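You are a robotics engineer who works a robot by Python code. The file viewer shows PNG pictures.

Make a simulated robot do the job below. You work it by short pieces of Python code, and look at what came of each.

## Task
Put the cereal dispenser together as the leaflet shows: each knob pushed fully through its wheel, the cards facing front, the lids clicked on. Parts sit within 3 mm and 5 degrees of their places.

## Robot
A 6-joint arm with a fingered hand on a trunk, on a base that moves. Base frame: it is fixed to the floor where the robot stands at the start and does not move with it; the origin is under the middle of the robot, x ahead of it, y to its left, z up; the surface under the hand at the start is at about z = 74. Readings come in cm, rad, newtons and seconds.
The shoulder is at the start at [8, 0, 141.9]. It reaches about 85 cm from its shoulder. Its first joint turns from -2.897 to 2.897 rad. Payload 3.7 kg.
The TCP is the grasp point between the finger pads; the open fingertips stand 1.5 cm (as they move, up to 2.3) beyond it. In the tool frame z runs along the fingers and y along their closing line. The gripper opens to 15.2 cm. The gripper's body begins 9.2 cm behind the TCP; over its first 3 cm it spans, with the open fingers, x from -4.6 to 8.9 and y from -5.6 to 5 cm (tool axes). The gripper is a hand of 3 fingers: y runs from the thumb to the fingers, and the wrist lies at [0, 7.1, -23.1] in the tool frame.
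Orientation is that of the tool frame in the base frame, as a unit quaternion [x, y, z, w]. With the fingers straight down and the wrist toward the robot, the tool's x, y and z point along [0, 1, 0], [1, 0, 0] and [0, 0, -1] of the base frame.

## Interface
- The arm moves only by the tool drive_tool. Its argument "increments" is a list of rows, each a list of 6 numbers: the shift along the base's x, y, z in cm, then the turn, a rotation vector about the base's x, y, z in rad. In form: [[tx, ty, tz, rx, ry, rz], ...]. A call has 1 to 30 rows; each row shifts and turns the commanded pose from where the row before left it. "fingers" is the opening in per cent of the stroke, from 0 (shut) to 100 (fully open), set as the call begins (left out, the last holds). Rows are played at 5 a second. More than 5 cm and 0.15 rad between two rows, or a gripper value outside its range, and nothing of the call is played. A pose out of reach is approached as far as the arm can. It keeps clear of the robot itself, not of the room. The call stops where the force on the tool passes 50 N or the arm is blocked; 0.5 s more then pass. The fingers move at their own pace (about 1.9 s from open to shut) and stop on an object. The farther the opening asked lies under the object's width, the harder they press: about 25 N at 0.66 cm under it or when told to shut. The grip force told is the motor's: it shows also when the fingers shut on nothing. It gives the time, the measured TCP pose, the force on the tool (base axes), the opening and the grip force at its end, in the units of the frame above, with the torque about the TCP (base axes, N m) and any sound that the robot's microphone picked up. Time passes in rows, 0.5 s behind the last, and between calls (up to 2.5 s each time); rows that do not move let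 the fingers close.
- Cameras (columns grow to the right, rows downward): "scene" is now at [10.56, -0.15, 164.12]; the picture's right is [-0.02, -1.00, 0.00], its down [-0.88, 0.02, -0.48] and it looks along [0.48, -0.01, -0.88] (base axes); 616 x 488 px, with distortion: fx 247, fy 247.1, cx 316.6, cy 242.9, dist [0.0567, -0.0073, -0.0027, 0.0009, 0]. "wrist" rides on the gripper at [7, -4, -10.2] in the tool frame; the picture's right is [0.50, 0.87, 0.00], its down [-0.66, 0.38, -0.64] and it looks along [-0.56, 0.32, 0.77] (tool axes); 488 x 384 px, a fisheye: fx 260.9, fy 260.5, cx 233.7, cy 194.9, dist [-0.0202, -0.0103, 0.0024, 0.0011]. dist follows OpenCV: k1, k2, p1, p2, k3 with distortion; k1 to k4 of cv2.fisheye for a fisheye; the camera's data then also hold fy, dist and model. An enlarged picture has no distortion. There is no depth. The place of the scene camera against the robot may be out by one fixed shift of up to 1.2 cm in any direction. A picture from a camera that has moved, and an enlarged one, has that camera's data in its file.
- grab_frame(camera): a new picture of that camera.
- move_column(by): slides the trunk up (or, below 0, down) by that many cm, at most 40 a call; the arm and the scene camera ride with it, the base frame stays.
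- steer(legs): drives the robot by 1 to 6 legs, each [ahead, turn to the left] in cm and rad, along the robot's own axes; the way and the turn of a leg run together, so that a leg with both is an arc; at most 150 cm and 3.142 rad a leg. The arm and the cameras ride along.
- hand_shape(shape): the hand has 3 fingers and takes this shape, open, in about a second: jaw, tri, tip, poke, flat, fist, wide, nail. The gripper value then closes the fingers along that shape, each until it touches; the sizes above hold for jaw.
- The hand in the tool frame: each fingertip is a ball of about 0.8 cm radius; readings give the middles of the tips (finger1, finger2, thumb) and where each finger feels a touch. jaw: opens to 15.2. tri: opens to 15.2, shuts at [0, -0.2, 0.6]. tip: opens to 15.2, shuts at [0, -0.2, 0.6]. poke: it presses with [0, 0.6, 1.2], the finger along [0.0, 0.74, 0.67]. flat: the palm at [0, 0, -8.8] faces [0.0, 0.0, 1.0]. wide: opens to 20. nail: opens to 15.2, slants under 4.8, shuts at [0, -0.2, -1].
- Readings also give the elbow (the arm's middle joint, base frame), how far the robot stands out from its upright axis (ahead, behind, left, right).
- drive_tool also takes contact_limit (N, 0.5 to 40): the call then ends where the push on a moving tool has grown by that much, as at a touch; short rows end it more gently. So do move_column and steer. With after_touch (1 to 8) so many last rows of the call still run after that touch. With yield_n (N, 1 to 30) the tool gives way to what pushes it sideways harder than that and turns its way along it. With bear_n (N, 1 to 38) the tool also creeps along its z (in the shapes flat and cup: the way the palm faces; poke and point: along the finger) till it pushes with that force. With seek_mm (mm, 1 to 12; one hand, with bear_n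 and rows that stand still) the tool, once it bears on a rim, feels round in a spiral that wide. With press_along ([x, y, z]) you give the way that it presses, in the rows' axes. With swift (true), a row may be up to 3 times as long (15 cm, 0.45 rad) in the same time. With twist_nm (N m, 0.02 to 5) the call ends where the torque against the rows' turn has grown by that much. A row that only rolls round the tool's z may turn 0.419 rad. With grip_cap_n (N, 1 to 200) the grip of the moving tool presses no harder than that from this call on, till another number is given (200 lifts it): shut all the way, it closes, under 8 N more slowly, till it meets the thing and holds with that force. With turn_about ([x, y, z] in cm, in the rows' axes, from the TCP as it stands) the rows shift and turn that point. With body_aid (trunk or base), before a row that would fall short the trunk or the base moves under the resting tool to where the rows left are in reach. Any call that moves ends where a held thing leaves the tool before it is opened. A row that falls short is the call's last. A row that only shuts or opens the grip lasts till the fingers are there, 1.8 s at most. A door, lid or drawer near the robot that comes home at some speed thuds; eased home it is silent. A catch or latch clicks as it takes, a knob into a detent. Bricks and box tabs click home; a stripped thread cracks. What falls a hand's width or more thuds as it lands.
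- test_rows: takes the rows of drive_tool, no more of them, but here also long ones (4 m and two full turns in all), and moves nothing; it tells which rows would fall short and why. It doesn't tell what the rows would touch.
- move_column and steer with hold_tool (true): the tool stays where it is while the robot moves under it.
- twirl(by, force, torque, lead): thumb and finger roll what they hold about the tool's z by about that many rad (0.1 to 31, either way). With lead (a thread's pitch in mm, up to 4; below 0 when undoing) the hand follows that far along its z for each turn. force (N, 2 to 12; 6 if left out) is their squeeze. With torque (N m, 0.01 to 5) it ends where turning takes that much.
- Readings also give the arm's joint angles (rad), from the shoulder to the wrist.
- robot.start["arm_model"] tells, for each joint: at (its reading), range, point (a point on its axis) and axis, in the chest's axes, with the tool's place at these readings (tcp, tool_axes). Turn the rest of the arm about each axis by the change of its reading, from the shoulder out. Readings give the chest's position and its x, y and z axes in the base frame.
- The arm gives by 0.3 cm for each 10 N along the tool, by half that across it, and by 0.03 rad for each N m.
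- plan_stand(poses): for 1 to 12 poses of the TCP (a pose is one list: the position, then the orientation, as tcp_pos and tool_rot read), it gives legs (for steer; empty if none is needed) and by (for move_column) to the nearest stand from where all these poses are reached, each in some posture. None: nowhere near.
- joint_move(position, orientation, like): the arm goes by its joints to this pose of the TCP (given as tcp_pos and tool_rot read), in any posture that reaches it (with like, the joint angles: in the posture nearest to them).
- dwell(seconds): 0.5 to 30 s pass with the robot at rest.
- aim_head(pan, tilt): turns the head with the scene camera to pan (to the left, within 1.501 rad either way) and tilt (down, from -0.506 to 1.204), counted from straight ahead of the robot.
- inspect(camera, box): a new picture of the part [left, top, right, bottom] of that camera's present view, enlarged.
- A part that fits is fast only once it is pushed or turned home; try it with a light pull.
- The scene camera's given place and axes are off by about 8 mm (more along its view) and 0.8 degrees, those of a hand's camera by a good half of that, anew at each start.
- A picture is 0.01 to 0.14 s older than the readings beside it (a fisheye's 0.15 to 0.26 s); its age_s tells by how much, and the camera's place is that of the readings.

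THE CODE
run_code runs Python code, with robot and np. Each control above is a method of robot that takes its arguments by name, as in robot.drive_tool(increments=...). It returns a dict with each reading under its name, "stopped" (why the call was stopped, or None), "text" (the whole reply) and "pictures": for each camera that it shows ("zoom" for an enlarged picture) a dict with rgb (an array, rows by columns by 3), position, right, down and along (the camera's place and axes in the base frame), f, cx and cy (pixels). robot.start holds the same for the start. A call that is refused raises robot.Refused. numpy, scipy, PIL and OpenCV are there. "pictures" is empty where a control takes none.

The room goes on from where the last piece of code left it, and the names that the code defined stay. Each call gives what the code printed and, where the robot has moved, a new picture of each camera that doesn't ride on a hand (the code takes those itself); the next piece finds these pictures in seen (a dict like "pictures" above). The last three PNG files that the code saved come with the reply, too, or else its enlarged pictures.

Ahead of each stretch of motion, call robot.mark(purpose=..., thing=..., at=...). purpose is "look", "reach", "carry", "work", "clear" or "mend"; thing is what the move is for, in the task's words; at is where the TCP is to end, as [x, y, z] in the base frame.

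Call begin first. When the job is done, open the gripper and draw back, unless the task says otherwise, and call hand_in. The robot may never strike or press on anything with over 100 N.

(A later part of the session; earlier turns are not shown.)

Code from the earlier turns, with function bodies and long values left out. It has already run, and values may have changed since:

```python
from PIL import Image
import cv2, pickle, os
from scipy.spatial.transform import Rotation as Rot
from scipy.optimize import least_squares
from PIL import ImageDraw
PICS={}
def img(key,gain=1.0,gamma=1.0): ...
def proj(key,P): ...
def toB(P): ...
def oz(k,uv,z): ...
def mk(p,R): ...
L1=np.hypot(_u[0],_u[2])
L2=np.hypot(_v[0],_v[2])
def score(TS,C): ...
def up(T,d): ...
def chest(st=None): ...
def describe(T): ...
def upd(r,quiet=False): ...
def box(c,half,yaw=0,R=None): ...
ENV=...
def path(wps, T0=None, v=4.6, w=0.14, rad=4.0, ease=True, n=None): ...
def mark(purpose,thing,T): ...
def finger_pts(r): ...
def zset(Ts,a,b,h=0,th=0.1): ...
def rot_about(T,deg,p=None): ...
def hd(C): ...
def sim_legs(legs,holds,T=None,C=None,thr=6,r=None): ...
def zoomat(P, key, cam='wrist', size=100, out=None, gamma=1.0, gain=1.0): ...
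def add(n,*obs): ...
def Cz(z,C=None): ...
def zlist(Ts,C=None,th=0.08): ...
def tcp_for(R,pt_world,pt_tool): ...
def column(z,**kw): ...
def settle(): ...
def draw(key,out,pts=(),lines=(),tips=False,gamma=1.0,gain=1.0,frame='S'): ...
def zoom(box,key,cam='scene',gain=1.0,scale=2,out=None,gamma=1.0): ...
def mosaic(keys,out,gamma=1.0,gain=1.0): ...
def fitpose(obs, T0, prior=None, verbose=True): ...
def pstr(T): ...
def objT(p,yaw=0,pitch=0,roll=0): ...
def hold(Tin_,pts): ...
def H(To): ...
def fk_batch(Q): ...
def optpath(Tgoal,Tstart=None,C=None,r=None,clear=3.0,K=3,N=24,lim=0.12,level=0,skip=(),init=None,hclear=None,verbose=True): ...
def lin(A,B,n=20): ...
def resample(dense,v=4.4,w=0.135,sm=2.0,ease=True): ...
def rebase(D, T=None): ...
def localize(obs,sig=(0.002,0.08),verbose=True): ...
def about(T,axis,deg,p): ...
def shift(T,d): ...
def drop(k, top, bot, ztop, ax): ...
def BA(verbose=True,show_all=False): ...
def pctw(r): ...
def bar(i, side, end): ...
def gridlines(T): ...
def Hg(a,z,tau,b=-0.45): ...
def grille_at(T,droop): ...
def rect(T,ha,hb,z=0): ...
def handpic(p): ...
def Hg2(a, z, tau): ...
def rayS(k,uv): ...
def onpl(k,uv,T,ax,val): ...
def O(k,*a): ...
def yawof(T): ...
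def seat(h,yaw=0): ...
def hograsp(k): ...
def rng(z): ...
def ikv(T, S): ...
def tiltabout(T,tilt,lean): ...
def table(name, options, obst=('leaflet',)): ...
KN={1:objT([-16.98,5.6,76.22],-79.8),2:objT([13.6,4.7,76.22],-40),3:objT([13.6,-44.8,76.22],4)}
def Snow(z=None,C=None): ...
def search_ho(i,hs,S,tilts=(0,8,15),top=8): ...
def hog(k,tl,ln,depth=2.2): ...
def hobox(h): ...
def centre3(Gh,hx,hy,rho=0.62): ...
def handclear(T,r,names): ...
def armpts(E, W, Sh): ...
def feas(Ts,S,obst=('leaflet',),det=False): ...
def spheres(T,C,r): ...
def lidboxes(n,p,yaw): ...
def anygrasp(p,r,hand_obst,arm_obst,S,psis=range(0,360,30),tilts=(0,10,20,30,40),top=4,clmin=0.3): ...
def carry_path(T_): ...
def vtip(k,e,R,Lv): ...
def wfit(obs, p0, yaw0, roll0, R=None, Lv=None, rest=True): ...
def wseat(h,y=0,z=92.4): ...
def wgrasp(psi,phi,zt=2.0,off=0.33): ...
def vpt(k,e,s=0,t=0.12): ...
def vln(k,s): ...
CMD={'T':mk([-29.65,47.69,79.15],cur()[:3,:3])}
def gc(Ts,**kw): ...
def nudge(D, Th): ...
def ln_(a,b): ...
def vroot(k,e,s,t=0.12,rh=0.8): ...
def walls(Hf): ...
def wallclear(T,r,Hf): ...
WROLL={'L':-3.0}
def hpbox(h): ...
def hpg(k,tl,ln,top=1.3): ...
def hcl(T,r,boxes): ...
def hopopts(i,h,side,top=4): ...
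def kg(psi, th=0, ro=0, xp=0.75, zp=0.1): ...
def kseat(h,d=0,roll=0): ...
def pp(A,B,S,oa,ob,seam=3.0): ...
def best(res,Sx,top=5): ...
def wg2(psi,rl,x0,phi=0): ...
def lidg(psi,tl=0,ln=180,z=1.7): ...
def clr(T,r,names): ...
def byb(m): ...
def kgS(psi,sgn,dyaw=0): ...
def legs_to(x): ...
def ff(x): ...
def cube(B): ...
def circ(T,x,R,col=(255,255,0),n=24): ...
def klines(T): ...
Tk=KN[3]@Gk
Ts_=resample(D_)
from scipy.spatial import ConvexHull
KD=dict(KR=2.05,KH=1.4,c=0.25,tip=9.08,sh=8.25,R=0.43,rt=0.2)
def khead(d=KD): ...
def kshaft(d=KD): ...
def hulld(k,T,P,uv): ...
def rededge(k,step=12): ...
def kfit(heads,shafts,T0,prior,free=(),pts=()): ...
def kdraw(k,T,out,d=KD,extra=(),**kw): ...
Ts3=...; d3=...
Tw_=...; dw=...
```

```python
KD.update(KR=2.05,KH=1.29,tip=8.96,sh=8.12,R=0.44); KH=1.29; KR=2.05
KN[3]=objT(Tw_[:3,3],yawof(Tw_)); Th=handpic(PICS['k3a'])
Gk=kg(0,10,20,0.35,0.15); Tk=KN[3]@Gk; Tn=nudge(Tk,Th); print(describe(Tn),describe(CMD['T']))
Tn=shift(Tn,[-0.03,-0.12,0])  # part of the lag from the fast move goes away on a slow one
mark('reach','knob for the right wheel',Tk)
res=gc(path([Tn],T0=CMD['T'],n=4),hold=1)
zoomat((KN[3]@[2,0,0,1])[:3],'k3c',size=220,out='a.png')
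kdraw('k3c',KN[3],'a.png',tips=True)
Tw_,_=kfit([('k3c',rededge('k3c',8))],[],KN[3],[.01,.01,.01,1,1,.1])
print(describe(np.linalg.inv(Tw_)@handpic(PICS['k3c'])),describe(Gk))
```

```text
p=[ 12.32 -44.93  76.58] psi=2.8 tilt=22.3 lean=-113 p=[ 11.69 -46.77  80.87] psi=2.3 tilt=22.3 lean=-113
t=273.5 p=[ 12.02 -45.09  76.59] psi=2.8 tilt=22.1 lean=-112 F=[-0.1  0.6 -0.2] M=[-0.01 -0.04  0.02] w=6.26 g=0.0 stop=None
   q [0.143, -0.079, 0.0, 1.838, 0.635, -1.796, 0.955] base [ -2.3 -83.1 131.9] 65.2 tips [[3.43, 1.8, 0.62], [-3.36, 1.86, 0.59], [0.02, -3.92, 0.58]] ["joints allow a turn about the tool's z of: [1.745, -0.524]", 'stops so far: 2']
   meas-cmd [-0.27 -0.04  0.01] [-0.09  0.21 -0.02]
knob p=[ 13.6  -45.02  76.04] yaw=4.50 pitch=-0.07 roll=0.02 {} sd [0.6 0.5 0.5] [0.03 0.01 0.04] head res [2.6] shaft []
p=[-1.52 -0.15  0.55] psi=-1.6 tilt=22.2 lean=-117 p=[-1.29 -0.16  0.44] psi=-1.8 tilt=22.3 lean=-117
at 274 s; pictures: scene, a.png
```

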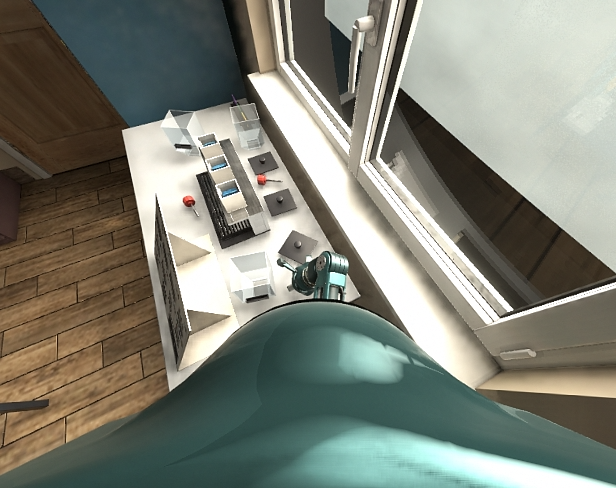

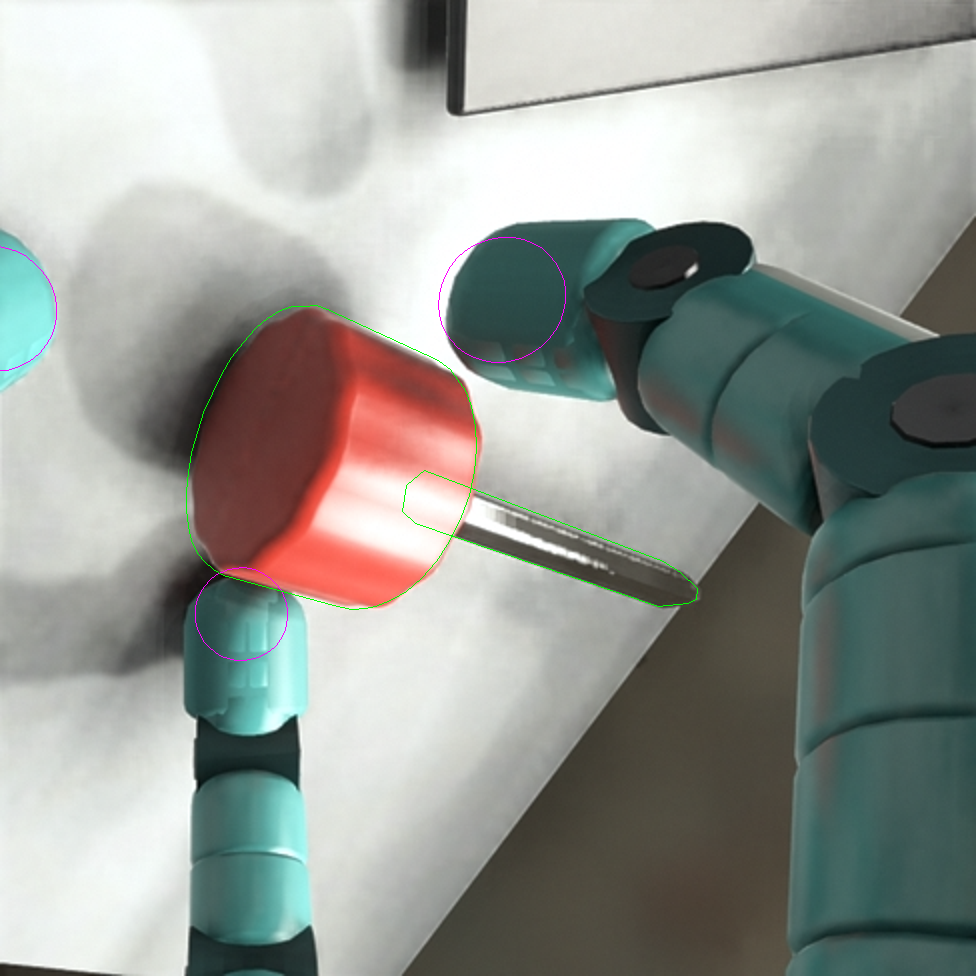

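```python
KN[3]=objT(Tw_[:3,3],yawof(Tw_))
Tn=shift(CMD['T'],[0.2,0.02,-0.05])
mark('work','knob for the right wheel',Tn)
res=gc([Tn]*5,fingers=0,grip_cap_n=15)
zoomat((KN[3]@[2,0,0,1])[:3],'k3d',size=220,out='a.png')
kdraw('k3d',KN[3],'a.png',tips=True)
```

```text
t=275.0 p=[ 12.28 -45.28  76.62] psi=2.8 tilt=22.1 lean=-112 F=[-0.2  0.2  0.7] M=[-0.01  0.03 -0.01] w=3.62 g=0.0 stop=None
   q [0.148, -0.079, 0.0, 1.836, 0.635, -1.798, 0.951] base [ -2.3 -83.1 131.9] 65.2 tips [[3.0, 1.71, 0.69], [-2.76, 1.59, 0.67], [0.03, -1.94, 0.61]] ['mean force: [0.09, -0.25, -0.05]', "joints allow a turn about the tool's z of: [1.745, -0.524]", 'stops so far: 2']
   meas-cmd [-0.21 -0.24  0.09] [-0.09  0.21 -0.02]
at 276 s; pictures: scene, a.png
```

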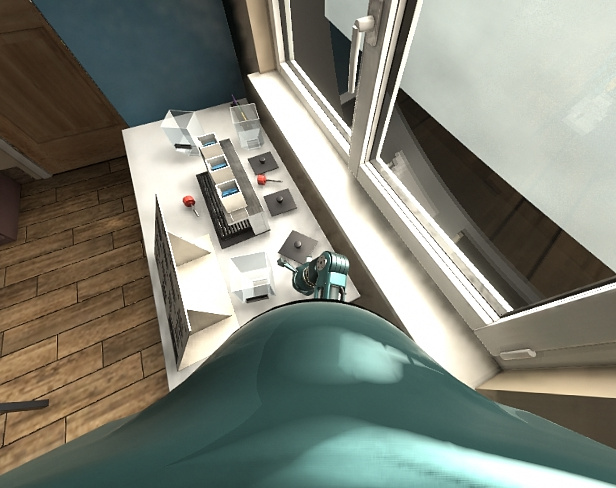

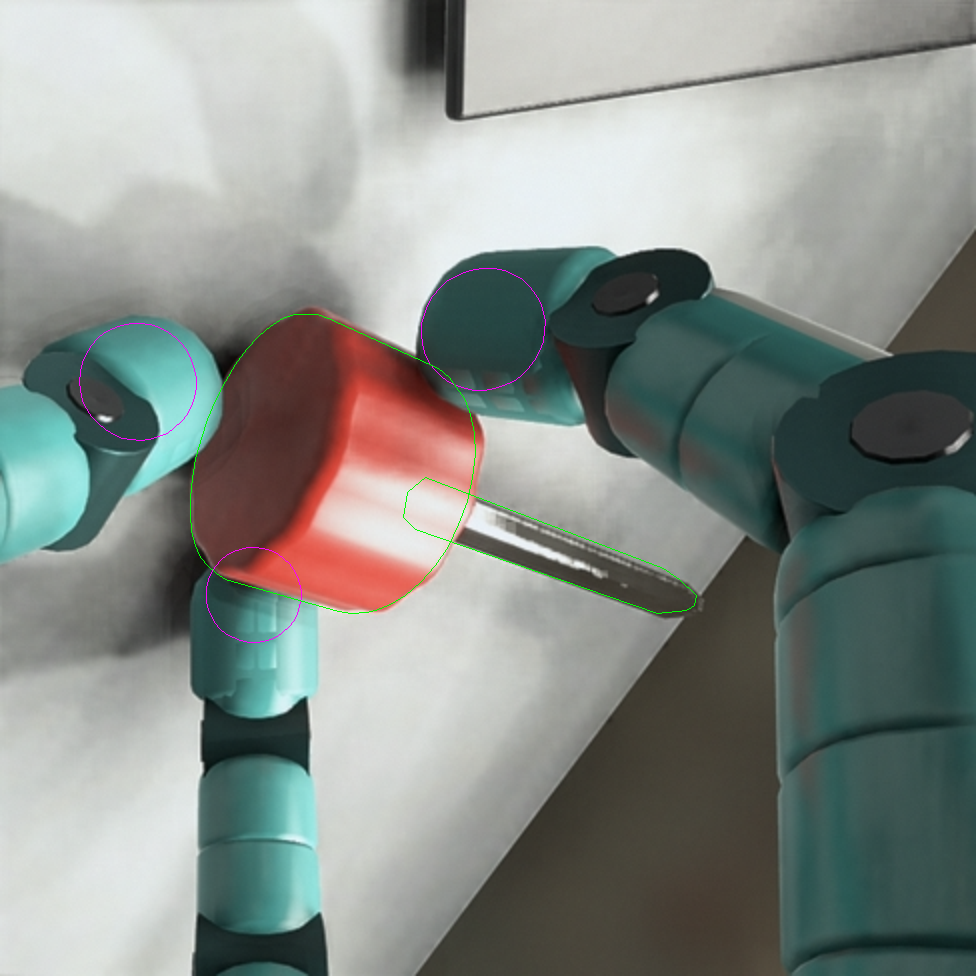

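```python
upd(robot.dwell(seconds=0.5))
zoomat((KN[3]@[3,0,0,1])[:3],'k3d',size=170,out='a.png')
Tw_,_=kfit([('k3d',rededge('k3d',8))],[],KN[3],[.01,.05,.05,1,1,.2])
kdraw('k3d',Tw_,'a.png',tips=True)
```

```text
t=276.2 p=[ 12.29 -45.27  76.61] psi=2.8 tilt=22.1 lean=-112 F=[ 0.   0.3 -0.4] M=[ 0.02  0.01 -0.02] w=2.32 g=14.9 stop=None
   q [0.148, -0.077, 0.0, 1.836, 0.635, -1.798, 0.951] base [ -2.3 -83.1 131.9] 65.2 tips [[2.75, 1.58, 0.52], [-2.37, 1.32, 0.51], [-0.01, -0.39, 0.35]] ['mean force: [0.02, 0.31, 0.27]', 'touch: [[2.05, 1.54, 0.61], [-1.88, 1.42, 0.6], [-0.03, 0.12, 0.49]]', 'stops so far: 2']
knob p=[ 13.89 -44.92  76.13] yaw=4.72 pitch=0.46 roll=0.06 {} sd [0.6 1.  0.9] [0.03 0.01 0.04] head res [6.3] shaft []
at 276 s; pictures: scene, a.png
```

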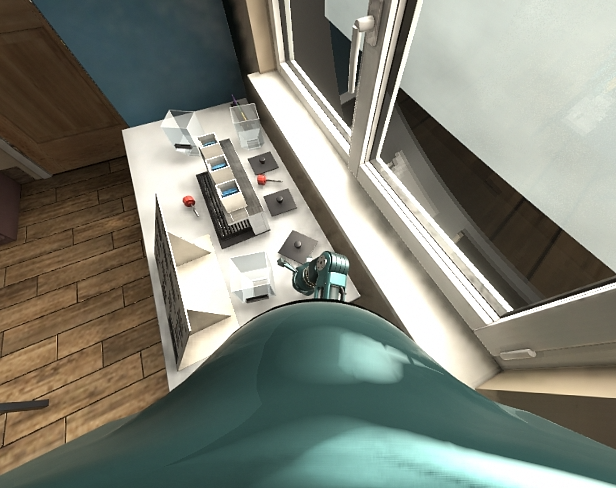

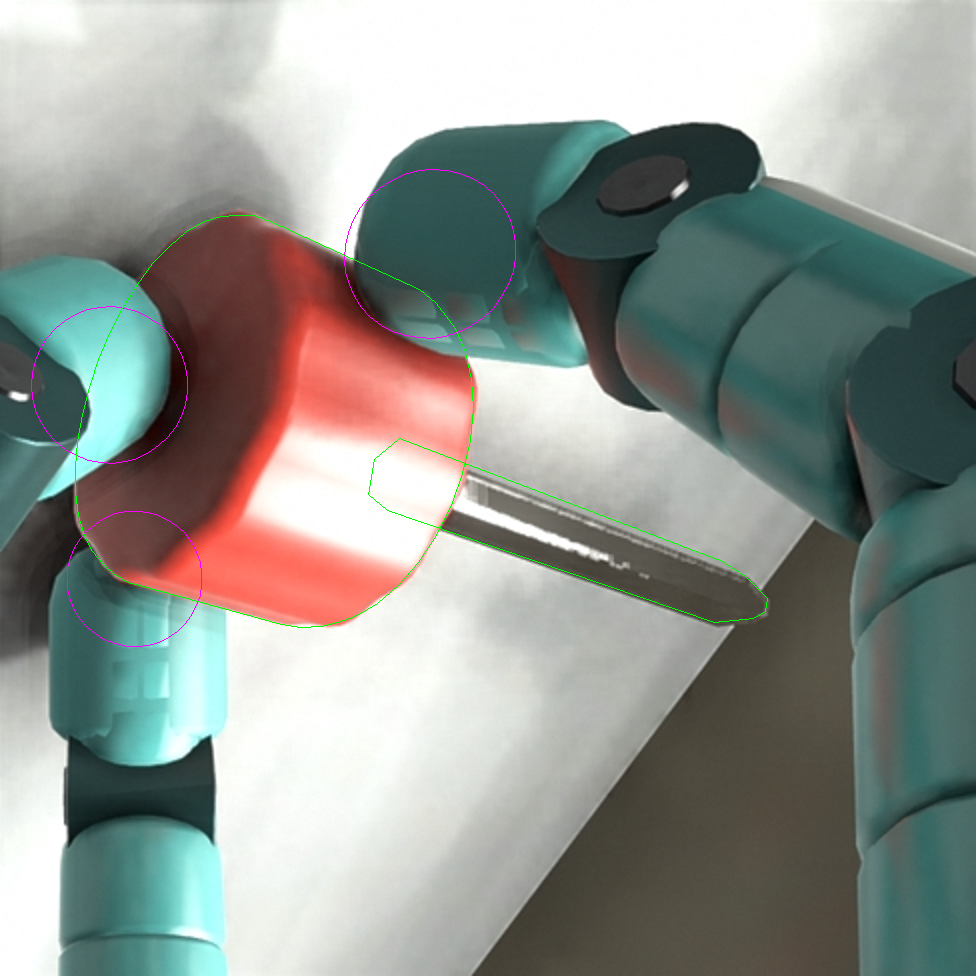

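```python
Tw_,_=kfit([('k3d',rededge('k3d',8))],[('k3d',[(470,471),(600,519),(742,574),(768,603),(758,620),(720,624),(580,576),(445,528)])],KN[3],[.005,.05,.05,1,1,.2])
Th=handpic(PICS['k3d']); Tin=np.linalg.inv(Th)@Tw_
KPTS=np.r_[khead()[::6],[[x,0.42*np.cos(a),0.42*np.sin(a)] for x in np.arange(2,9.0,0.85) for a in np.arange(4)*np.pi/2]]
hold(Tin,KPTS); ENV.pop('k3',None); ENV.pop('k3s',None)
RK=(3.17,2.72,0.8)
print(ENV['leaflet'])
for d_ in (8.3,7,5,3,0):
    T_=kseat('R',d_,5)@np.linalg.inv(Tin); print(d_,describe(T_),round(score(T_,chest())[0],2),clr(T_,RK,['leaflet','prop','HR','HM','top']))
draw('E0','a.png',lines=cube(ENV['leaflet'])+cube(ENV['prop']))
zoom([120,180,300,400],'Eleaf',out='b.png'); draw('Eleaf','b.png',lines=cube(ENV['leaflet'])+cube(ENV['prop'])+cube(ENV['h3']))
```

```text
knob p=[ 13.89 -44.91  76.13] yaw=4.65 pitch=0.19 roll=-0.02 {} sd [0.3 0.1 0.1] [0.02 0.01 0.03] head res [6.3] shaft [array([-4.6, -3. ,  0.8, -0.7,  0.8,  0.1, -1.2, -2.5])]
(array([-25.8, -32.5,  87.3]), array([ 0.5, 21.5, 15.4]), array([[ 0.869,  0.   ,  0.495],
       [ 0.   ,  1.   ,  0.   ],
       [-0.495,  0.   ,  0.869]]))
8.3 p=[-15.5  -13.17  90.74] psi=-2.3 tilt=26.7 lean=-113 0.3 {'leaflet': (-1.53, 'fing2', 7), 'prop': (-1.44, 'fing1', 8)}
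7 p=[-14.2  -13.17  90.74] psi=-2.3 tilt=26.7 lean=-113 0.33 {'leaflet': (-1.58, 'fing2', 8), 'prop': (-0.82, 'body', 6)}
5 p=[-12.2  -13.17  90.74] psi=-2.3 tilt=26.7 lean=-113 0.37 {'leaflet': (-0.86, 'body', 1), 'prop': (-0.82, 'body', 6)}
3 p=[-10.2  -13.17  90.74] psi=-2.3 tilt=26.7 lean=-113 0.4 {'leaflet': (0.55, 'cam', 6), 'prop': (-0.57, 'body', 6)}
0 p=[ -7.2  -13.17  90.74] psi=-2.3 tilt=26.7 lean=-113 0.44 {'HR': (0.49, 'fing0', 2)}
at 276 s; pictures: a.png, b.png
```

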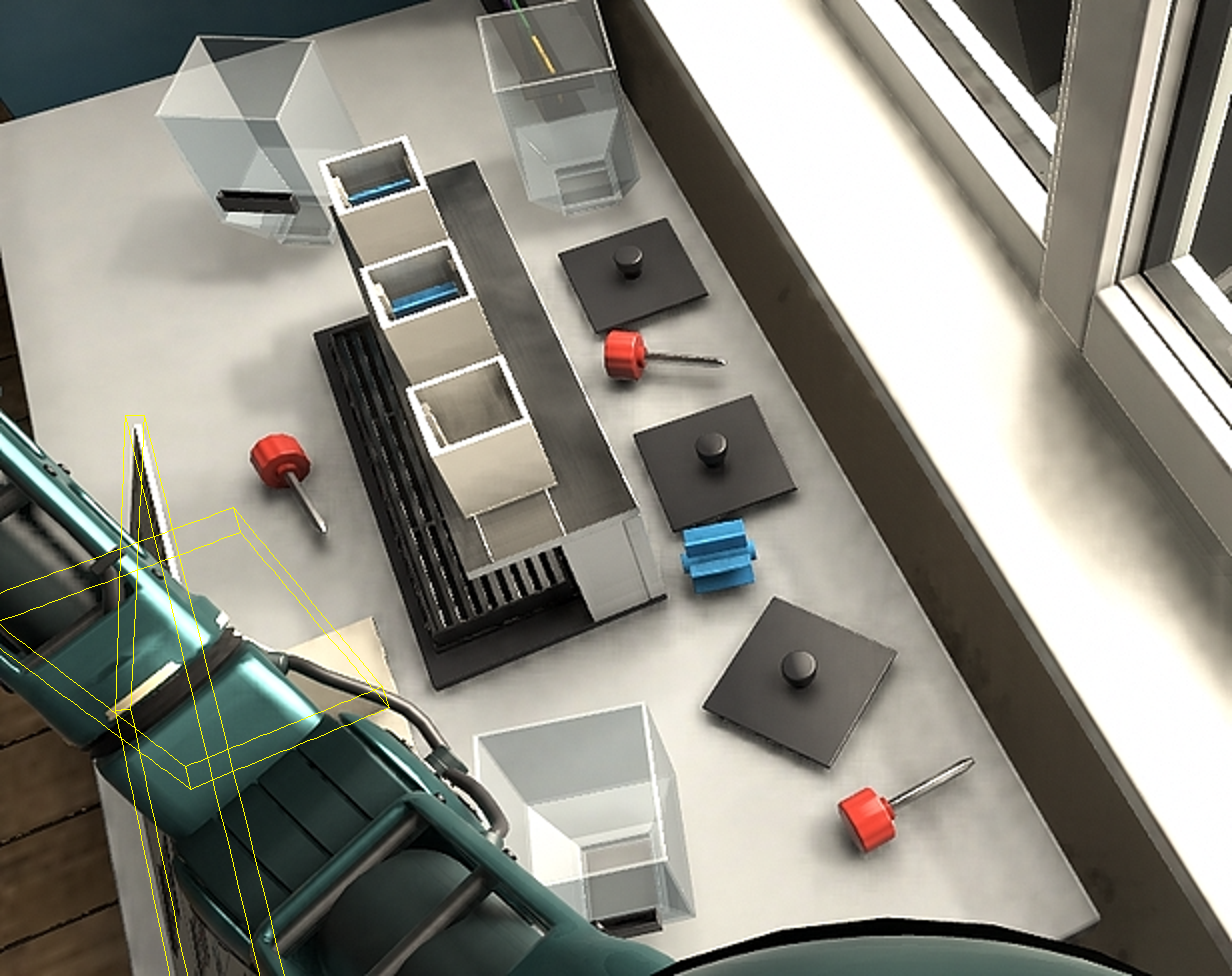

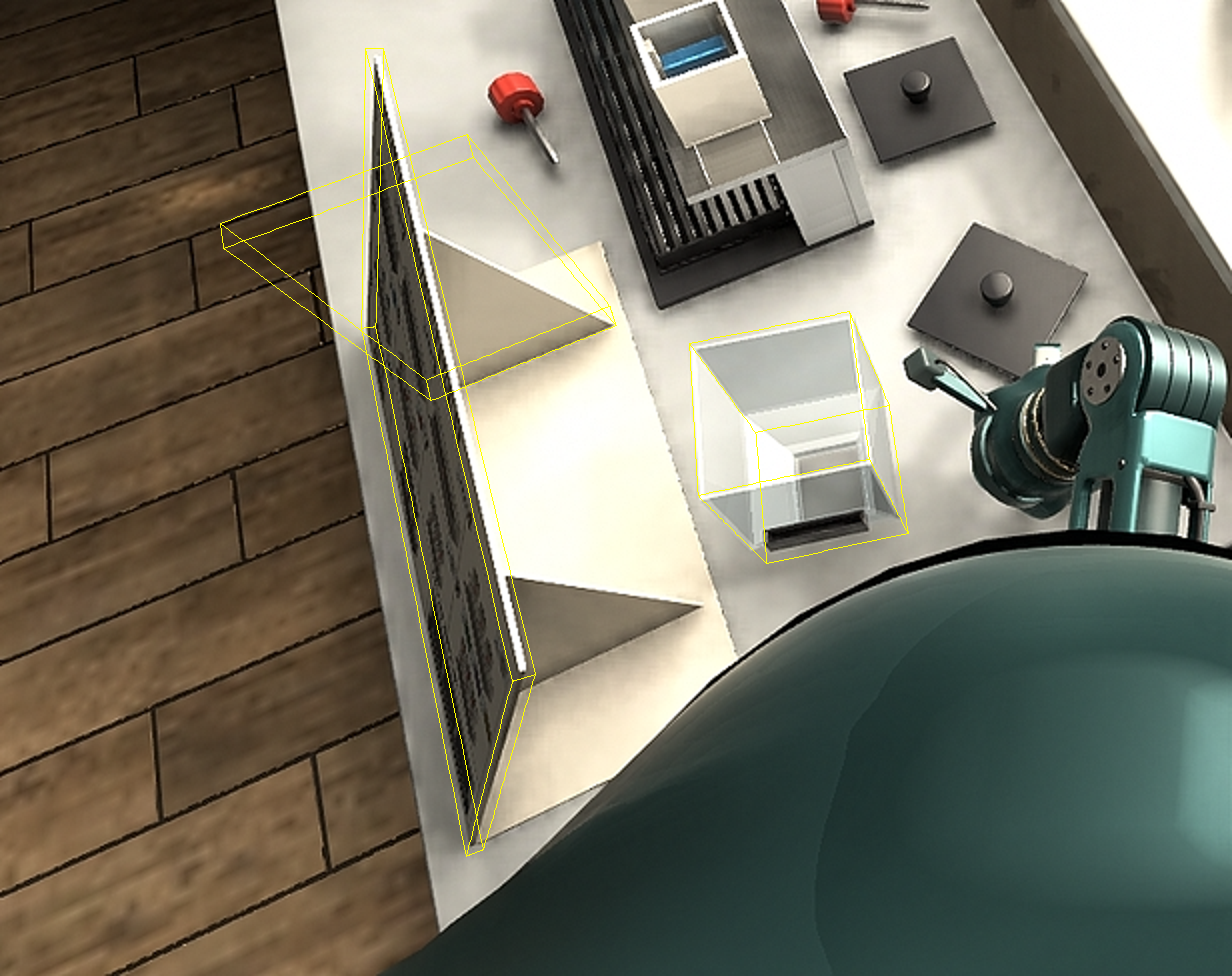

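```python
I4=np.eye(4)
for foot,top in (((612,324),(426,231)),((702,605),(506,576))):
    P0=oz('Eleaf',foot,74.4); P1=onpl('Eleaf',top,I4,1,P0[1]); print(P0,P1)
print(oz('Eleaf',(377,53),100.7),oz('Eleaf',(524,671),100.7),oz('Eleaf',(603,243),74.4),oz('Eleaf',(474,845),74.4))
print(oz('E0',(139,425),100.7))
print([k for k in PICS])
```

```text
[-15.184 -19.97   74.4  ] [-20.52 -19.97  93.03]
[-15.188 -45.246  74.4  ] [-20.72 -45.25  92.91]
[-18.094 -11.493 100.7  ] [-18.082 -53.694 100.7  ] [-13.881 -11.995  74.4  ] [-33.18  -53.621  74.4  ]
[-18.063 -11.888 100.7  ]
['s0a', 's0b', 's0c', 's0d', 's0e', 's0f', 's0g', 'w0a', 'w0b', 'w0c', 'w0d', 'w0e', 'w0f', 's0h', 'w0g', 'w0h', 'w0i', 's0i', 'w0j', 'w0k', 'w0l', 'w0m', 'w0n', 's0j', 'w1a', 'w1b', 'w1c', 'w1d', 'w1e', 'w1f', 's1a', 's1b', 's1c', 's1d', 'w1c2', 'w2d', 'w2e', 'w2a', 'w2b', 'w2c', 's2a', 'w3a', 's3a', 'w3b', 's3b', 'w3c', 's3c', 's3d', 's3e', 's3f', 'w4a', 's4a', 'w4b', 'w4c', 'w5a', 's5a', 'w6a', 'w6b', 'w7a', 'w7b', 's8a', 'w8a', 'w8b', 'w8c', 'w8d', 'w8e', 'w9a', 'w9b', 's9a', 's9b', 'w10a', 'w10b', 's10a', 's10b', 's11a', 's11b', 'w11a', 'w11b', 'w11c', 's12a', 's12b', 'w12d', 'w12e', 's13a', 's13b', 'w13a', 'w13b', 'w13c', 'w14a', 'w14b', 'w14c', 'w14d', 'w14e', 'w15a', 'w15b', 's15a', 'w16a', 'w16b', 'gp1', 'gp2', 'gp3', 'gp4', 'gp5', 'gs1', 'ho1w', 'ho2w', 'ho1s', 'ho2s', 'ho3s', 'ho1g', 'ho1h', 'ho1p', 'ho1ps', 'ho1q', 'ho2g', 'cardsA', 'h2A', 'w12A', 'ho2h', 'ho2i', 'ho2p', 'ho2q', 'floorR', 'floorR2', 'arm1', 'k2A', 'ho3g', 'w3A', 'h3A', 'ho3h', 'ho3i', 'ho3p', 'ho3q', 'w12s', 'w1g', 'w1h', 'w1i', 'w1j', 'w1p', 'k2B', 'k1B', 'w1q', 'w1r', 'w1s', 'w1ss', 'w1t', 'w1u', 'w1v', 'w1x', 'w1y', 'w2g', 'w2h', 'w2p', 'w2q', 'w2r', 'w2y', 'k2C', 'k1C', 'l2C', 'h1S', 'h2S', 'E0', 'Ew3', 'Ek3', 'Ecards', 'EHR',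 'w3d', 'w3e', 'w3f', 'w3g', 'w3h', 'w3i', 'w3j', 'w3k', 'w3l', 'w3m', 'k3a', 'k3b', 'Ek2', 'Ek1', 'k3c', 'k3d', 'Eleaf']
at 276 s; pictures: none, as the robot has not moved
```

```python
def hyp(b):
    A=np.array([-15.2,b,74.4]); B=np.array([-21.1,b,95.0]); z=(B-A)/np.linalg.norm(B-A); x=np.cross([0,1,0],z)
    return box((A+B)/2-3*x,[3,0.3,np.linalg.norm(B-A)/2],R=np.c_[x,[0,1,0],z])
ENV['prop']=hyp(-20.0); ENV['prop2']=hyp(-45.2)
Rl=ENV['leaflet'][2]; ENV['leaflet']=(np.array([-25.75,-32.55,87.35]),np.array([0.3,21.2,15.35]),Rl)
print(ENV['leaflet'][0]+Rl[:,2]*15.35)
def rk(ps,rp=2.95,ro_=0.6): return {0:(rp,rp,ro_),120:(ro_,rp,rp),240:(rp,ro_,rp)}[ps]
OE_=['leaflet','h3','prop','prop2','sill','wall','HR','top']
print('hand-only clearance, R housing: rows th, cols roll')
ROL=list(range(-60,101,10)); print('      ',ROL)
HCL={}
for ps_ in (0,120,240):
  for th_ in (-20,-15,-10,-5,0,10,20):
    row=[]
    for ro_ in ROL:
        G_=kg(ps_,th_,ro_,0.15,0.15)
        c_=min(handclear(kseat('R',d_)@G_,rk(ps_),['leaflet','prop','h3','top','HM']) for d_ in (7.8,6,4,2))
        HCL[ps_,th_,ro_]=c_; row.append(round(float(c_),1))
    print(ps_,th_,row)
```

```text
[-18.145 -32.55  100.683]
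hand-only clearance, R housing: rows th, cols roll
       [-60, -50, -40, -30, -20, -10, 0, 10, 20, 30, 40, 50, 60, 70, 80, 90, 100]
0 -20 [-1.7, -0.8, 0.2, 1.3, 1.2, 1.0, 0.9, 1.0, 1.1, 1.3, 1.3, 0.6, -0.5, -1.5, -1.4, -3.2, -2.9]
0 -15 [-1.5, -0.6, 0.4, 1.4, 0.9, 0.7, 0.6, 0.6, 0.8, 1.1, 1.3, 0.7, -0.3, -1.2, -1.8, -4.7, -4.4]
0 -10 [-0.7, -0.1, 1.0, 1.1, 0.7, 0.0, -0.0, -0.0, 0.1, 0.3, 0.6, 0.9, -0.2, -1.1, -1.9, -5.8, -5.7]
0 -5 [0.0, 0.8, 1.4, 0.9, 0.4, -0.7, -0.9, -0.8, -0.6, -0.5, -0.5, -0.2, -0.5, -1.8, -2.0, -5.8, -6.9]
0 0 [0.3, 1.3, 1.1, 0.7, -0.2, -1.1, -1.4, -1.3, -1.4, -1.2, -1.3, -1.2, -0.7, -1.8, -2.6, -5.8, -7.5]
0 10 [1.0, 1.1, 0.9, 0.1, -0.7, -1.2, -1.4, -1.3, -1.4, -1.5, -1.3, -2.6, -2.3, -1.9, -2.6, -5.8, -7.8]
0 20 [1.1, 0.7, 0.3, -1.0, -1.4, -1.4, -1.4, -1.4, -1.4, -1.5, -2.5, -4.3, -4.7, -3.4, -2.4, -3.7, -3.6]
120 -20 [-1.6, -0.8, 0.2, 1.3, 1.2, 1.0, 0.9, 1.0, 0.8, 1.3, 1.3, 0.6, -0.5, -1.5, -1.4, -1.2, -4.6]
120 -15 [-1.5, -0.3, 0.4, 1.4, 0.9, 0.7, 0.6, -0.1, -0.2, 0.8, 1.3, 0.7, -0.3, -1.2, -1.3, -1.2, -4.8]
120 -10 [-1.0, 0.1, 1.0, 1.1, 0.7, 0.0, -0.0, -1.1, -1.1, -0.0, 0.6, 0.9, -0.2, -0.9, -2.0, -1.2, -4.9]
120 -5 [-0.0, 0.7, 1.1, 0.9, 0.3, -0.7, -0.9, -2.1, -1.8, -0.8, -0.4, -0.4, -1.2, -2.3, -4.1, -2.2, -3.2]
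120 0 [0.3, 1.3, 0.7, 0.8, -0.5, -1.1, -1.4, -2.0, -2.5, -1.5, -1.4, -1.6, -2.7, -4.1, -5.9, -4.1, -2.0]
120 10 [1.0, 0.3, -0.1, -0.4, -0.9, -1.2, -1.8, -2.5, -2.1, -2.7, -1.6, -3.1, -4.7, -4.8, -5.8, -6.0, -5.6]
120 20 [0.3, -1.3, -1.3, -1.4, -1.8, -2.3, -2.6, -1.9, -2.6, -1.9, -2.5, -3.8, -4.3, -4.9, -5.3, -5.8, -5.7]
240 -20 [-2.0, -1.1, 0.2, 1.3, 1.2, 1.0, 0.9, 1.0, 1.1, 1.3, 1.3, 0.6, -0.5, -3.3, -7.7, -7.8, -6.8]
240 -15 [-1.1, -0.5, 0.4, 1.4, 0.9, 0.7, 0.6, 0.6, 0.8, 1.1, 1.3, 0.1, -0.3, -3.3, -7.6, -7.7, -7.0]
240 -10 [-1.2, 0.4, 1.0, 1.1, 0.7, 0.0, -0.0, -0.0, 0.1, 0.4, 0.0, -1.9, -0.8, -3.3, -5.8, -5.7, -5.3]
240 -5 [-0.9, 0.8, 1.4, 0.9, 0.4, -0.7, -0.9, -0.8, -0.6, -0.3, -1.2, -4.0, -2.6, -2.6, -3.7, -3.6, -3.2]
240 0 [-0.6, 1.1, 1.1, 0.8, 0.1, -1.1, -1.4, -1.3, -1.3, -1.2, -2.0, -5.7, -4.3, -2.2, -1.6, -1.5, -1.1]
240 10 [-0.1, 1.1, 0.9, -0.3, -1.2, -1.3, -1.4, -1.2, -1.2, -1.5, -3.4, -5.9, -5.9, -5.5, -3.5, -1.5, -0.9]
240 20 [0.5, 0.7, 0.3, -0.8, -1.2, -1.4, -1.4, -1.5, -1.5, -2.5, -4.2, -5.0, -5.2, -5.1, -5.4, -4.7, -3.0]
at 276 s; pictures: none, as the robot has not moved
```

```python
SZ_=Snow(np.arange(104,149,2.))
for th_ in (-12,-15,-18,-21):
  for ro_ in (20,25,30):
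    G_=kg(0,th_,ro_,0.15,0.15)
    ma_,qa_=feas([KN[3]@G_],SZ_,OE_); mb_,qb_=feas([kseat('R',8,5)@G_,kseat('R',1,5)@G_],SZ_,OE_)
    za_=SZ_[ma_>0.06,3]; zb_=SZ_[mb_>0.06,3]
    print(th_,ro_,f'pick {ma_.max():.2f} {za_[[0,-1]] if len(za_) else None} ins {mb_.max():.2f} {zb_[[0,-1]] if len(zb_) else None}',clr(KN[3]@G_,3.8,['table','h3','l3','l3k','sill']),
      clr(kseat('R',7.8,5)@G_,rk(0),['leaflet','prop']),'HR',[round(float(handclear(kseat('R',d_,5)@G_,rk(0),['HR'])),2) for d_ in (2.5,2,1.5,1,0.5,0)],round(float(handclear(kseat('R',1,5)@G_,rk(0),['top'])),2))
```

```text
-12 20 pick 0.28 [138. 146.] ins 0.48 [114. 136.] {'table': (0.11, 'fing1', 0)} {'leaflet': (0.48, 'fing2', 8)} HR [1.57, 1.12, 0.71, 0.32, -0.18, -0.68] 1.84
-12 25 pick 0.28 [138. 146.] ins 0.54 [116. 138.] {'table': (-0.16, 'fing1', 0)} {'leaflet': (0.68, 'body', 0)} HR [1.67, 1.24, 0.83, 0.34, -0.15, -0.61] 1.59
-12 30 pick 0.23 [138. 146.] ins 0.56 [118. 140.] {'table': (-0.42, 'fing1', 0)} {'leaflet': (0.79, 'body', 0)} HR [1.76, 1.36, 0.87, 0.38, -0.08, -0.47] 1.33
-15 20 pick 0.19 [140. 144.] ins 0.44 [114. 136.] {'table': (0.09, 'fing1', 0)} {'leaflet': (0.96, 'fing2', 8)} HR [1.37, 0.93, 0.52, 0.18, -0.3, -0.8] 1.82
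-15 25 pick 0.19 [140. 144.] ins 0.51 [116. 138.] {'table': (-0.18, 'fing1', 0)} {'leaflet': (1.07, 'fing2', 5)} HR [1.47, 1.05, 0.67, 0.21, -0.29, -0.75] 1.56
-15 30 pick 0.17 [138. 144.] ins 0.54 [120. 140.] {'table': (-0.44, 'fing1', 0), 'sill': (1.33, 'wrist', 0)} {'leaflet': (1.2, 'fing2', 5)} HR [1.57, 1.17, 0.73, 0.25, -0.22, -0.58] 1.27
-18 20 pick 0.17 [140. 144.] ins 0.43 [114. 134.] {'table': (0.07, 'fing1', 0)} {'leaflet': (1.09, 'fing2', 5)} HR [1.18, 0.73, 0.32, 0.01, -0.42, -0.92] 1.78
-18 25 pick 0.18 [140. 144.] ins 0.47 [116. 136.] {'table': (-0.19, 'fing1', 0), 'sill': (1.42, 'wrist', 0)} {'leaflet': (1.2, 'fing2', 5)} HR [1.28, 0.86, 0.49, 0.08, -0.42, -0.87] 1.52
-18 30 pick 0.12 [140. 144.] ins 0.48 [120. 138.] {'table': (-0.45, 'fing1', 0), 'sill': (0.57, 'wrist', 0)} {'leaflet': (1.34, 'fing2', 5)} HR [1.38, 0.98, 0.6, 0.11, -0.36, -0.68] 1.22
-21 20 pick 0.12 [140. 142.] ins 0.40 [114. 132.] {'table': (0.06, 'fing1', 0), 'sill': (1.41, 'wrist', 0)} {'leaflet': (1.24, 'fing2', 5)} HR [0.98, 0.54, 0.13, -0.16, -0.54, -1.04] 1.75
-21 25 pick 0.11 [140. 142.] ins 0.46 [116. 134.] {'table': (-0.21, 'fing1', 0), 'sill': (0.73, 'wrist', 0)} {'leaflet': (1.36, 'fing2', 5)} HR [1.09, 0.67, 0.31, -0.04, -0.54, -0.96] 1.49
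-21 30 pick 0.08 [140. 142.] ins 0.48 [120. 136.] {'table': (-0.47, 'fing1', 0), 'sill': (-0.09, 'wrist', 0)} {'leaflet': (1.5, 'fing2', 5)} HR [1.19, 0.8, 0.47, -0.01, -0.49, -0.75] 1.16
at 276 s; pictures: none, as the robot has not moved
```

```python
BLf=np.arange(-10,46,5.); HLf_=np.arange(-75,61,15.); ZLf=np.arange(104,149,4.)
SF=np.array([[-58,b,h,z] for b in BLf for h in HLf_ for z in ZLf]); nzf=len(ZLf)
OF=['leaflet','h1','fridge','HL','HM','HR','top']
def byb_(m): return np.round(m.reshape(len(BLf),-1).max(1),2)
print('b',BLf)
Gh=np.linalg.inv(Tin); print(describe(Gh))
for h_ in 'RML':
    for rr_ in (0,-60):
        r0_=WROLL[h_]+rr_
        Tl_=[kseat(h_,d_,r0_)@Gh for d_ in (8,4,0)]
        c_=[clr(T_,RK,['leaflet','prop','HR','HM','HL','top']) for T_ in (Tl_[0],Tl_[2])]
        m_,q_=feas(Tl_,SF,OF); j=m_.argmax()
        print(h_,rr_,byb_(m_),SF[j],q_[j].round(2),c_)
```

```text
b [-10.  -5.   0.   5.  10.  15.  20.  25.  30.  35.  40.  45.]
p=[-1.66 -0.23  0.56] psi=-1.7 tilt=22.2 lean=-117
R 0 [-0.07 -0.12 -0.12 -0.19 -0.24 -0.31 -0.34 -0.45 -0.69 -1.05 -1.43 -1.82] [-58. -10. -60. 148.] [-0.92  0.85  0.    0.24  0.31 -1.68 -0.3 ] [{'leaflet': (-1.47, 'body', 6)}, {'HR': (0.49, 'fing0', 2)}]
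R -60 [-0.07 -0.04  0.03  0.08  0.09  0.14  0.14  0.16  0.16  0.11  0.07 -0.07] [-58.  30. -15. 136.] [ 0.26  0.82  0.    0.69 -0.76 -1.72 -0.39] [{'leaflet': (0.4, 'fing2', 6)}, {'HR': (0.68, 'fing1', 2), 'HM': (1.38, 'fing0', 5), 'top': (1.05, 'fing0', 0)}]
M 0 [-0.01 -0.02 -0.07 -0.09 -0.11 -0.14 -0.19 -0.24 -0.29 -0.38 -0.47 -0.8 ] [-58. -10. -45. 148.] [-0.91  0.69  0.    0.58  0.41 -1.77 -0.  ] [{'leaflet': (1.44, 'body', 5)}, {'HM': (0.48, 'fing0', 3)}]
M -60 [-0.23 -0.17 -0.1  -0.06  0.    0.04  0.07  0.1   0.14  0.16  0.17  0.15] [-58.  40.   0. 136.] [ 0.51  0.77  0.    0.77 -0.79 -1.73 -0.38] [{}, {'HM': (0.68, 'fing1', 2), 'HL': (1.21, 'fing0', 5), 'top': (0.95, 'fing0', 0)}]
L 0 [ 0.08  0.04  0.01 -0.02 -0.06 -0.09 -0.1  -0.09 -0.11 -0.16 -0.2  -0.25] [-58. -10. -15. 148.] [-0.62  0.72  0.    0.56  0.43 -1.7   0.24] [{}, {'HL': (0.43, 'fing0', 3)}]
L -60 [-0.4  -0.34 -0.31 -0.21 -0.19 -0.12 -0.07 -0.02  0.02  0.08  0.14  0.17] [-58.  45.  15. 140.] [ 0.64  0.69  0.    0.72 -0.84 -1.71 -0.15] [{}, {'HL': (0.68, 'fing1', 2), 'top': (0.72, 'fing0', 0)}]
at 276 s; pictures: none, as the robot has not moved
```

```python
print(L1+L2)
for b_ in (0,3,6,10,15):
  for rr_ in (-55,-60,-65):
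    Tl_=[kseat('R',d_,rr_)@Gh for d_ in (7.8,4,0)]
    S_=np.array([[-58,b_,h,z] for h in np.arange(-90,31,7.5) for z in np.arange(120,149,2.)])
    m_,c_,q_=feas(Tl_,S_,OF,det=True); mm_=np.minimum(m_,c_/15); j=mm_.argmax()
    ok=S_[mm_>0.04]
    print(b_,rr_,round(m_[j],2),round(c_[j],1),S_[j,2:],q_[j].round(2),'hdg ok',(ok[:,2].min(),ok[:,2].max()) if len(ok) else None,[round(float(handclear(T_,RK,['leaflet','HM','top','HR'])),2) for T_ in Tl_])
```

```text
60.710924871704066
0 -55 0.04 11.6 [ 30. 148.] [ 0.58  0.68  0.    0.49 -0.56 -1.73  0.18] hdg ok None [0.5, 2.14, 0.68]
0 -60 0.01 10.3 [ 15. 148.] [ 0.24  0.68  0.    0.44 -0.59 -1.74  0.3 ] hdg ok None [0.7, 2.82, 0.68]
0 -65 -0.0 8.9 [ 30. 146.] [ 0.51  0.74  0.    0.33 -0.66 -1.72  0.36] hdg ok None [0.82, 3.57, 0.68]
3 -55 0.06 11.6 [ 22.5 148. ] [ 0.5   0.65  0.    0.54 -0.59 -1.73  0.13] hdg ok (np.float64(15.0), np.float64(22.5)) [0.5, 2.14, 0.68]
3 -60 0.04 10.3 [  7.5 148. ] [ 0.16  0.65  0.    0.49 -0.62 -1.74  0.26] hdg ok None [0.7, 2.82, 0.68]
3 -65 0.03 8.9 [ 22.5 146. ] [ 0.43  0.68  0.    0.47 -0.69 -1.76  0.28] hdg ok None [0.82, 3.57, 0.68]
6 -55 0.08 11.6 [ 15. 148.] [ 0.41  0.65  0.    0.56 -0.61 -1.71  0.1 ] hdg ok (np.float64(0.0), np.float64(30.0)) [0.5, 2.14, 0.68]
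6 -60 0.07 10.3 [ 22.5 146. ] [ 0.52  0.64  0.    0.61 -0.68 -1.76  0.12] hdg ok (np.float64(-7.5), np.float64(30.0)) [0.7, 2.82, 0.68]
6 -65 0.06 8.9 [ 15. 146.] [ 0.34  0.65  0.    0.51 -0.72 -1.75  0.24] hdg ok (np.float64(7.5), np.float64(30.0)) [0.82, 3.57, 0.68]
10 -55 0.1 11.6 [ 15. 146.] [ 0.49  0.63  0.    0.67 -0.65 -1.75 -0.03] hdg ok (np.float64(-22.5), np.float64(30.0)) [0.5, 2.14, 0.68]
10 -60 0.11 10.3 [ 30. 144.] [ 0.76  0.67  0.    0.63 -0.73 -1.74  0.01] hdg ok (np.float64(-15.0), np.float64(30.0)) [0.7, 2.82, 0.68]
10 -65 0.11 8.9 [ 22.5 144. ] [ 0.58  0.65  0.    0.61 -0.78 -1.75  0.1 ] hdg ok (np.float64(-15.0), np.float64(30.0)) [0.82, 3.57, 0.68]
15 -55 0.14 11.6 [ 15. 144.] [ 0.59  0.67  0.    0.68 -0.7  -1.72 -0.13] hdg ok (np.float64(-37.5), np.float64(30.0)) [0.5, 2.14, 0.68]
15 -60 0.15 10.3 [  7.5 144. ] [ 0.41  0.64  0.    0.69 -0.75 -1.73 -0.05] hdg ok (np.float64(-30.0), np.float64(30.0)) [0.7, 2.82, 0.68]
15 -65 0.14 8.9 [ 15. 142.] [ 0.53  0.63  0.    0.73 -0.83 -1.76 -0.03] hdg ok (np.float64(-37.5), np.float64(30.0)) [0.82, 3.57, 0.68]
at 276 s; pictures: none, as the robot has not moved
```

```python
Tk1,_=kfit([('Ek1',rededge('Ek1'))],[('Ek1',[(660,495),(835,778),(846,815),(828,838),(808,832),(768,797),(612,545)])],KN[1],[.01,.01,.1,1,1,.03])
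Tk2,_=kfit([('Ek2',rededge('Ek2'))],[('Ek2',[(540,467),(972,497),(1026,518),(1031,535),(970,563),(540,533)])],KN[2],[.01,.01,.1,1,1,.03])
KN[1]=objT(Tk1[:3,3]+[-0.1,0.15,0],yawof(Tk1)); KN[2]=objT(Tk2[:3,3]+[-0.1,0.15,0],yawof(Tk2))
ZL2=np.arange(104,149,2.); HL2=np.arange(-45,31,15.); BL2=[6,10,14]
S2=np.array([[-58,b,h,z] for b in BL2 for h in HL2 for z in ZL2]); nz2=len(ZL2)
def pairsearch(K,h_,ths=(5,10,15),top=4):
    out=[]
    for ps_ in (0,120,240):
      for th_ in ths:
        for ro_ in (-20,-10,0,10,20):
            G_=kg(ps_,th_,ro_,0.15,0.2)
            if handclear(K@G_,3.8,['table','trayF','grille','base','leaflet'])<0.15: continue
            ma_,qa_=feas([K@G_,up(K@G_,4)],S2,OF)
            if ma_.max()<0.08: continue
            for rr_ in (-60,0,60):
                Tl_=[kseat(h_,d_,WROLL[h_]+rr_)@G_ for d_ in (8,0)]
                hc=min(handclear(T_,rk(ps_),['leaflet','top']) for T_ in Tl_)
                if hc<0.7: continue
                mb_,qb_=feas(Tl_,S2,OF)
                same=np.minimum(ma_,mb_); same[np.abs(qa_[:,6]-qb_[:,6])>3]=-9
                sep=np.minimum(ma_.reshape(-1,nz2).max(1),mb_.reshape(-1,nz2).max(1)); j=same.argmax()
                out.append((round(float(same.max()),2),round(float(sep.max()),2),ps_,th_,ro_,rr_,S2[j,1:].tolist(),round(float(qa_[j,6]),2),round(float(qb_[j,6]),2),round(float(hc),1),same.reshape(len(BL2),-1).max(1).round(2).tolist()))
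    print(h_)
    for o in sorted(out,reverse=True)[:top]: print('   ',o)
pairsearch(KN[1],'M',top=6); pairsearch(KN[1],'L',top=6)
```

```text
knob p=[-16.67   5.17  76.21] yaw=-79.84 pitch=0.23 roll=0.17 {} sd [0.6 0.2 0.1] [0.03 0.01 0.03] head res [2.3] shaft [array([ 0.3,  0.4,  4.2, -0.7,  0. ,  2. ,  2.9])]
knob p=[13.21  3.13 76.23] yaw=-32.65 pitch=-0.39 roll=0.05 {} sd [0.6 0.3 0.3] [0.02 0.03 0.03] head res [2.5] shaft [array([-2.1,  1.1,  0.5,  0.6,  2.5,  4. ])]
M
    (0.48, 0.48, 120, 10, 20, -60, [14.0, 30.0, 146.0], -0.62, -1.61, 1.0, [0.35, 0.41, 0.48])
    (0.45, 0.48, 120, 5, 20, -60, [14.0, 15.0, 146.0], -0.69, -1.67, 1.0, [0.37, 0.42, 0.45])
    (0.43, 0.43, 120, 15, 20, -60, [14.0, 30.0, 146.0], -0.5, -1.54, 1.0, [0.33, 0.4, 0.43])
    (0.17, 0.46, 240, 15, 20, -60, [14.0, 15.0, 148.0], -1.39, 1.55, 1.0, [-9.0, -0.76, 0.17])
    (0.15, 0.15, 120, 10, 0, 0, [14.0, 15.0, 144.0], -0.68, -2.27, 1.5, [0.09, 0.12, 0.15])
    (0.15, 0.15, 120, 5, 0, 0, [14.0, 15.0, 144.0], -0.77, -2.3, 1.3, [0.09, 0.14, 0.15])
L
    (0.48, 0.48, 120, 10, 20, 0, [14.0, 30.0, 146.0], -0.62, -2.1, 1.8, [0.35, 0.41, 0.48])
    (0.48, 0.48, 120, 5, 20, 0, [14.0, 30.0, 146.0], -0.74, -2.15, 1.8, [0.41, 0.44, 0.48])
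    (0.43, 0.43, 120, 15, 20, 0, [14.0, 30.0, 146.0], -0.5, -2.05, 1.8, [0.33, 0.4, 0.43])
    (0.4, 0.43, 120, 15, 20, -60, [14.0, 30.0, 144.0], -0.55, -1.49, 0.7, [0.21, 0.33, 0.4])
    (0.37, 0.46, 240, 15, 20, 0, [14.0, -30.0, 148.0], -1.4, 1.56, 1.8, [0.36, 0.36, 0.37])
    (0.36, 0.46, 120, 10, 20, -60, [14.0, 30.0, 144.0], -0.67, -1.54, 0.7, [0.21, 0.27, 0.36])
at 276 s; pictures: none, as the robot has not moved
```

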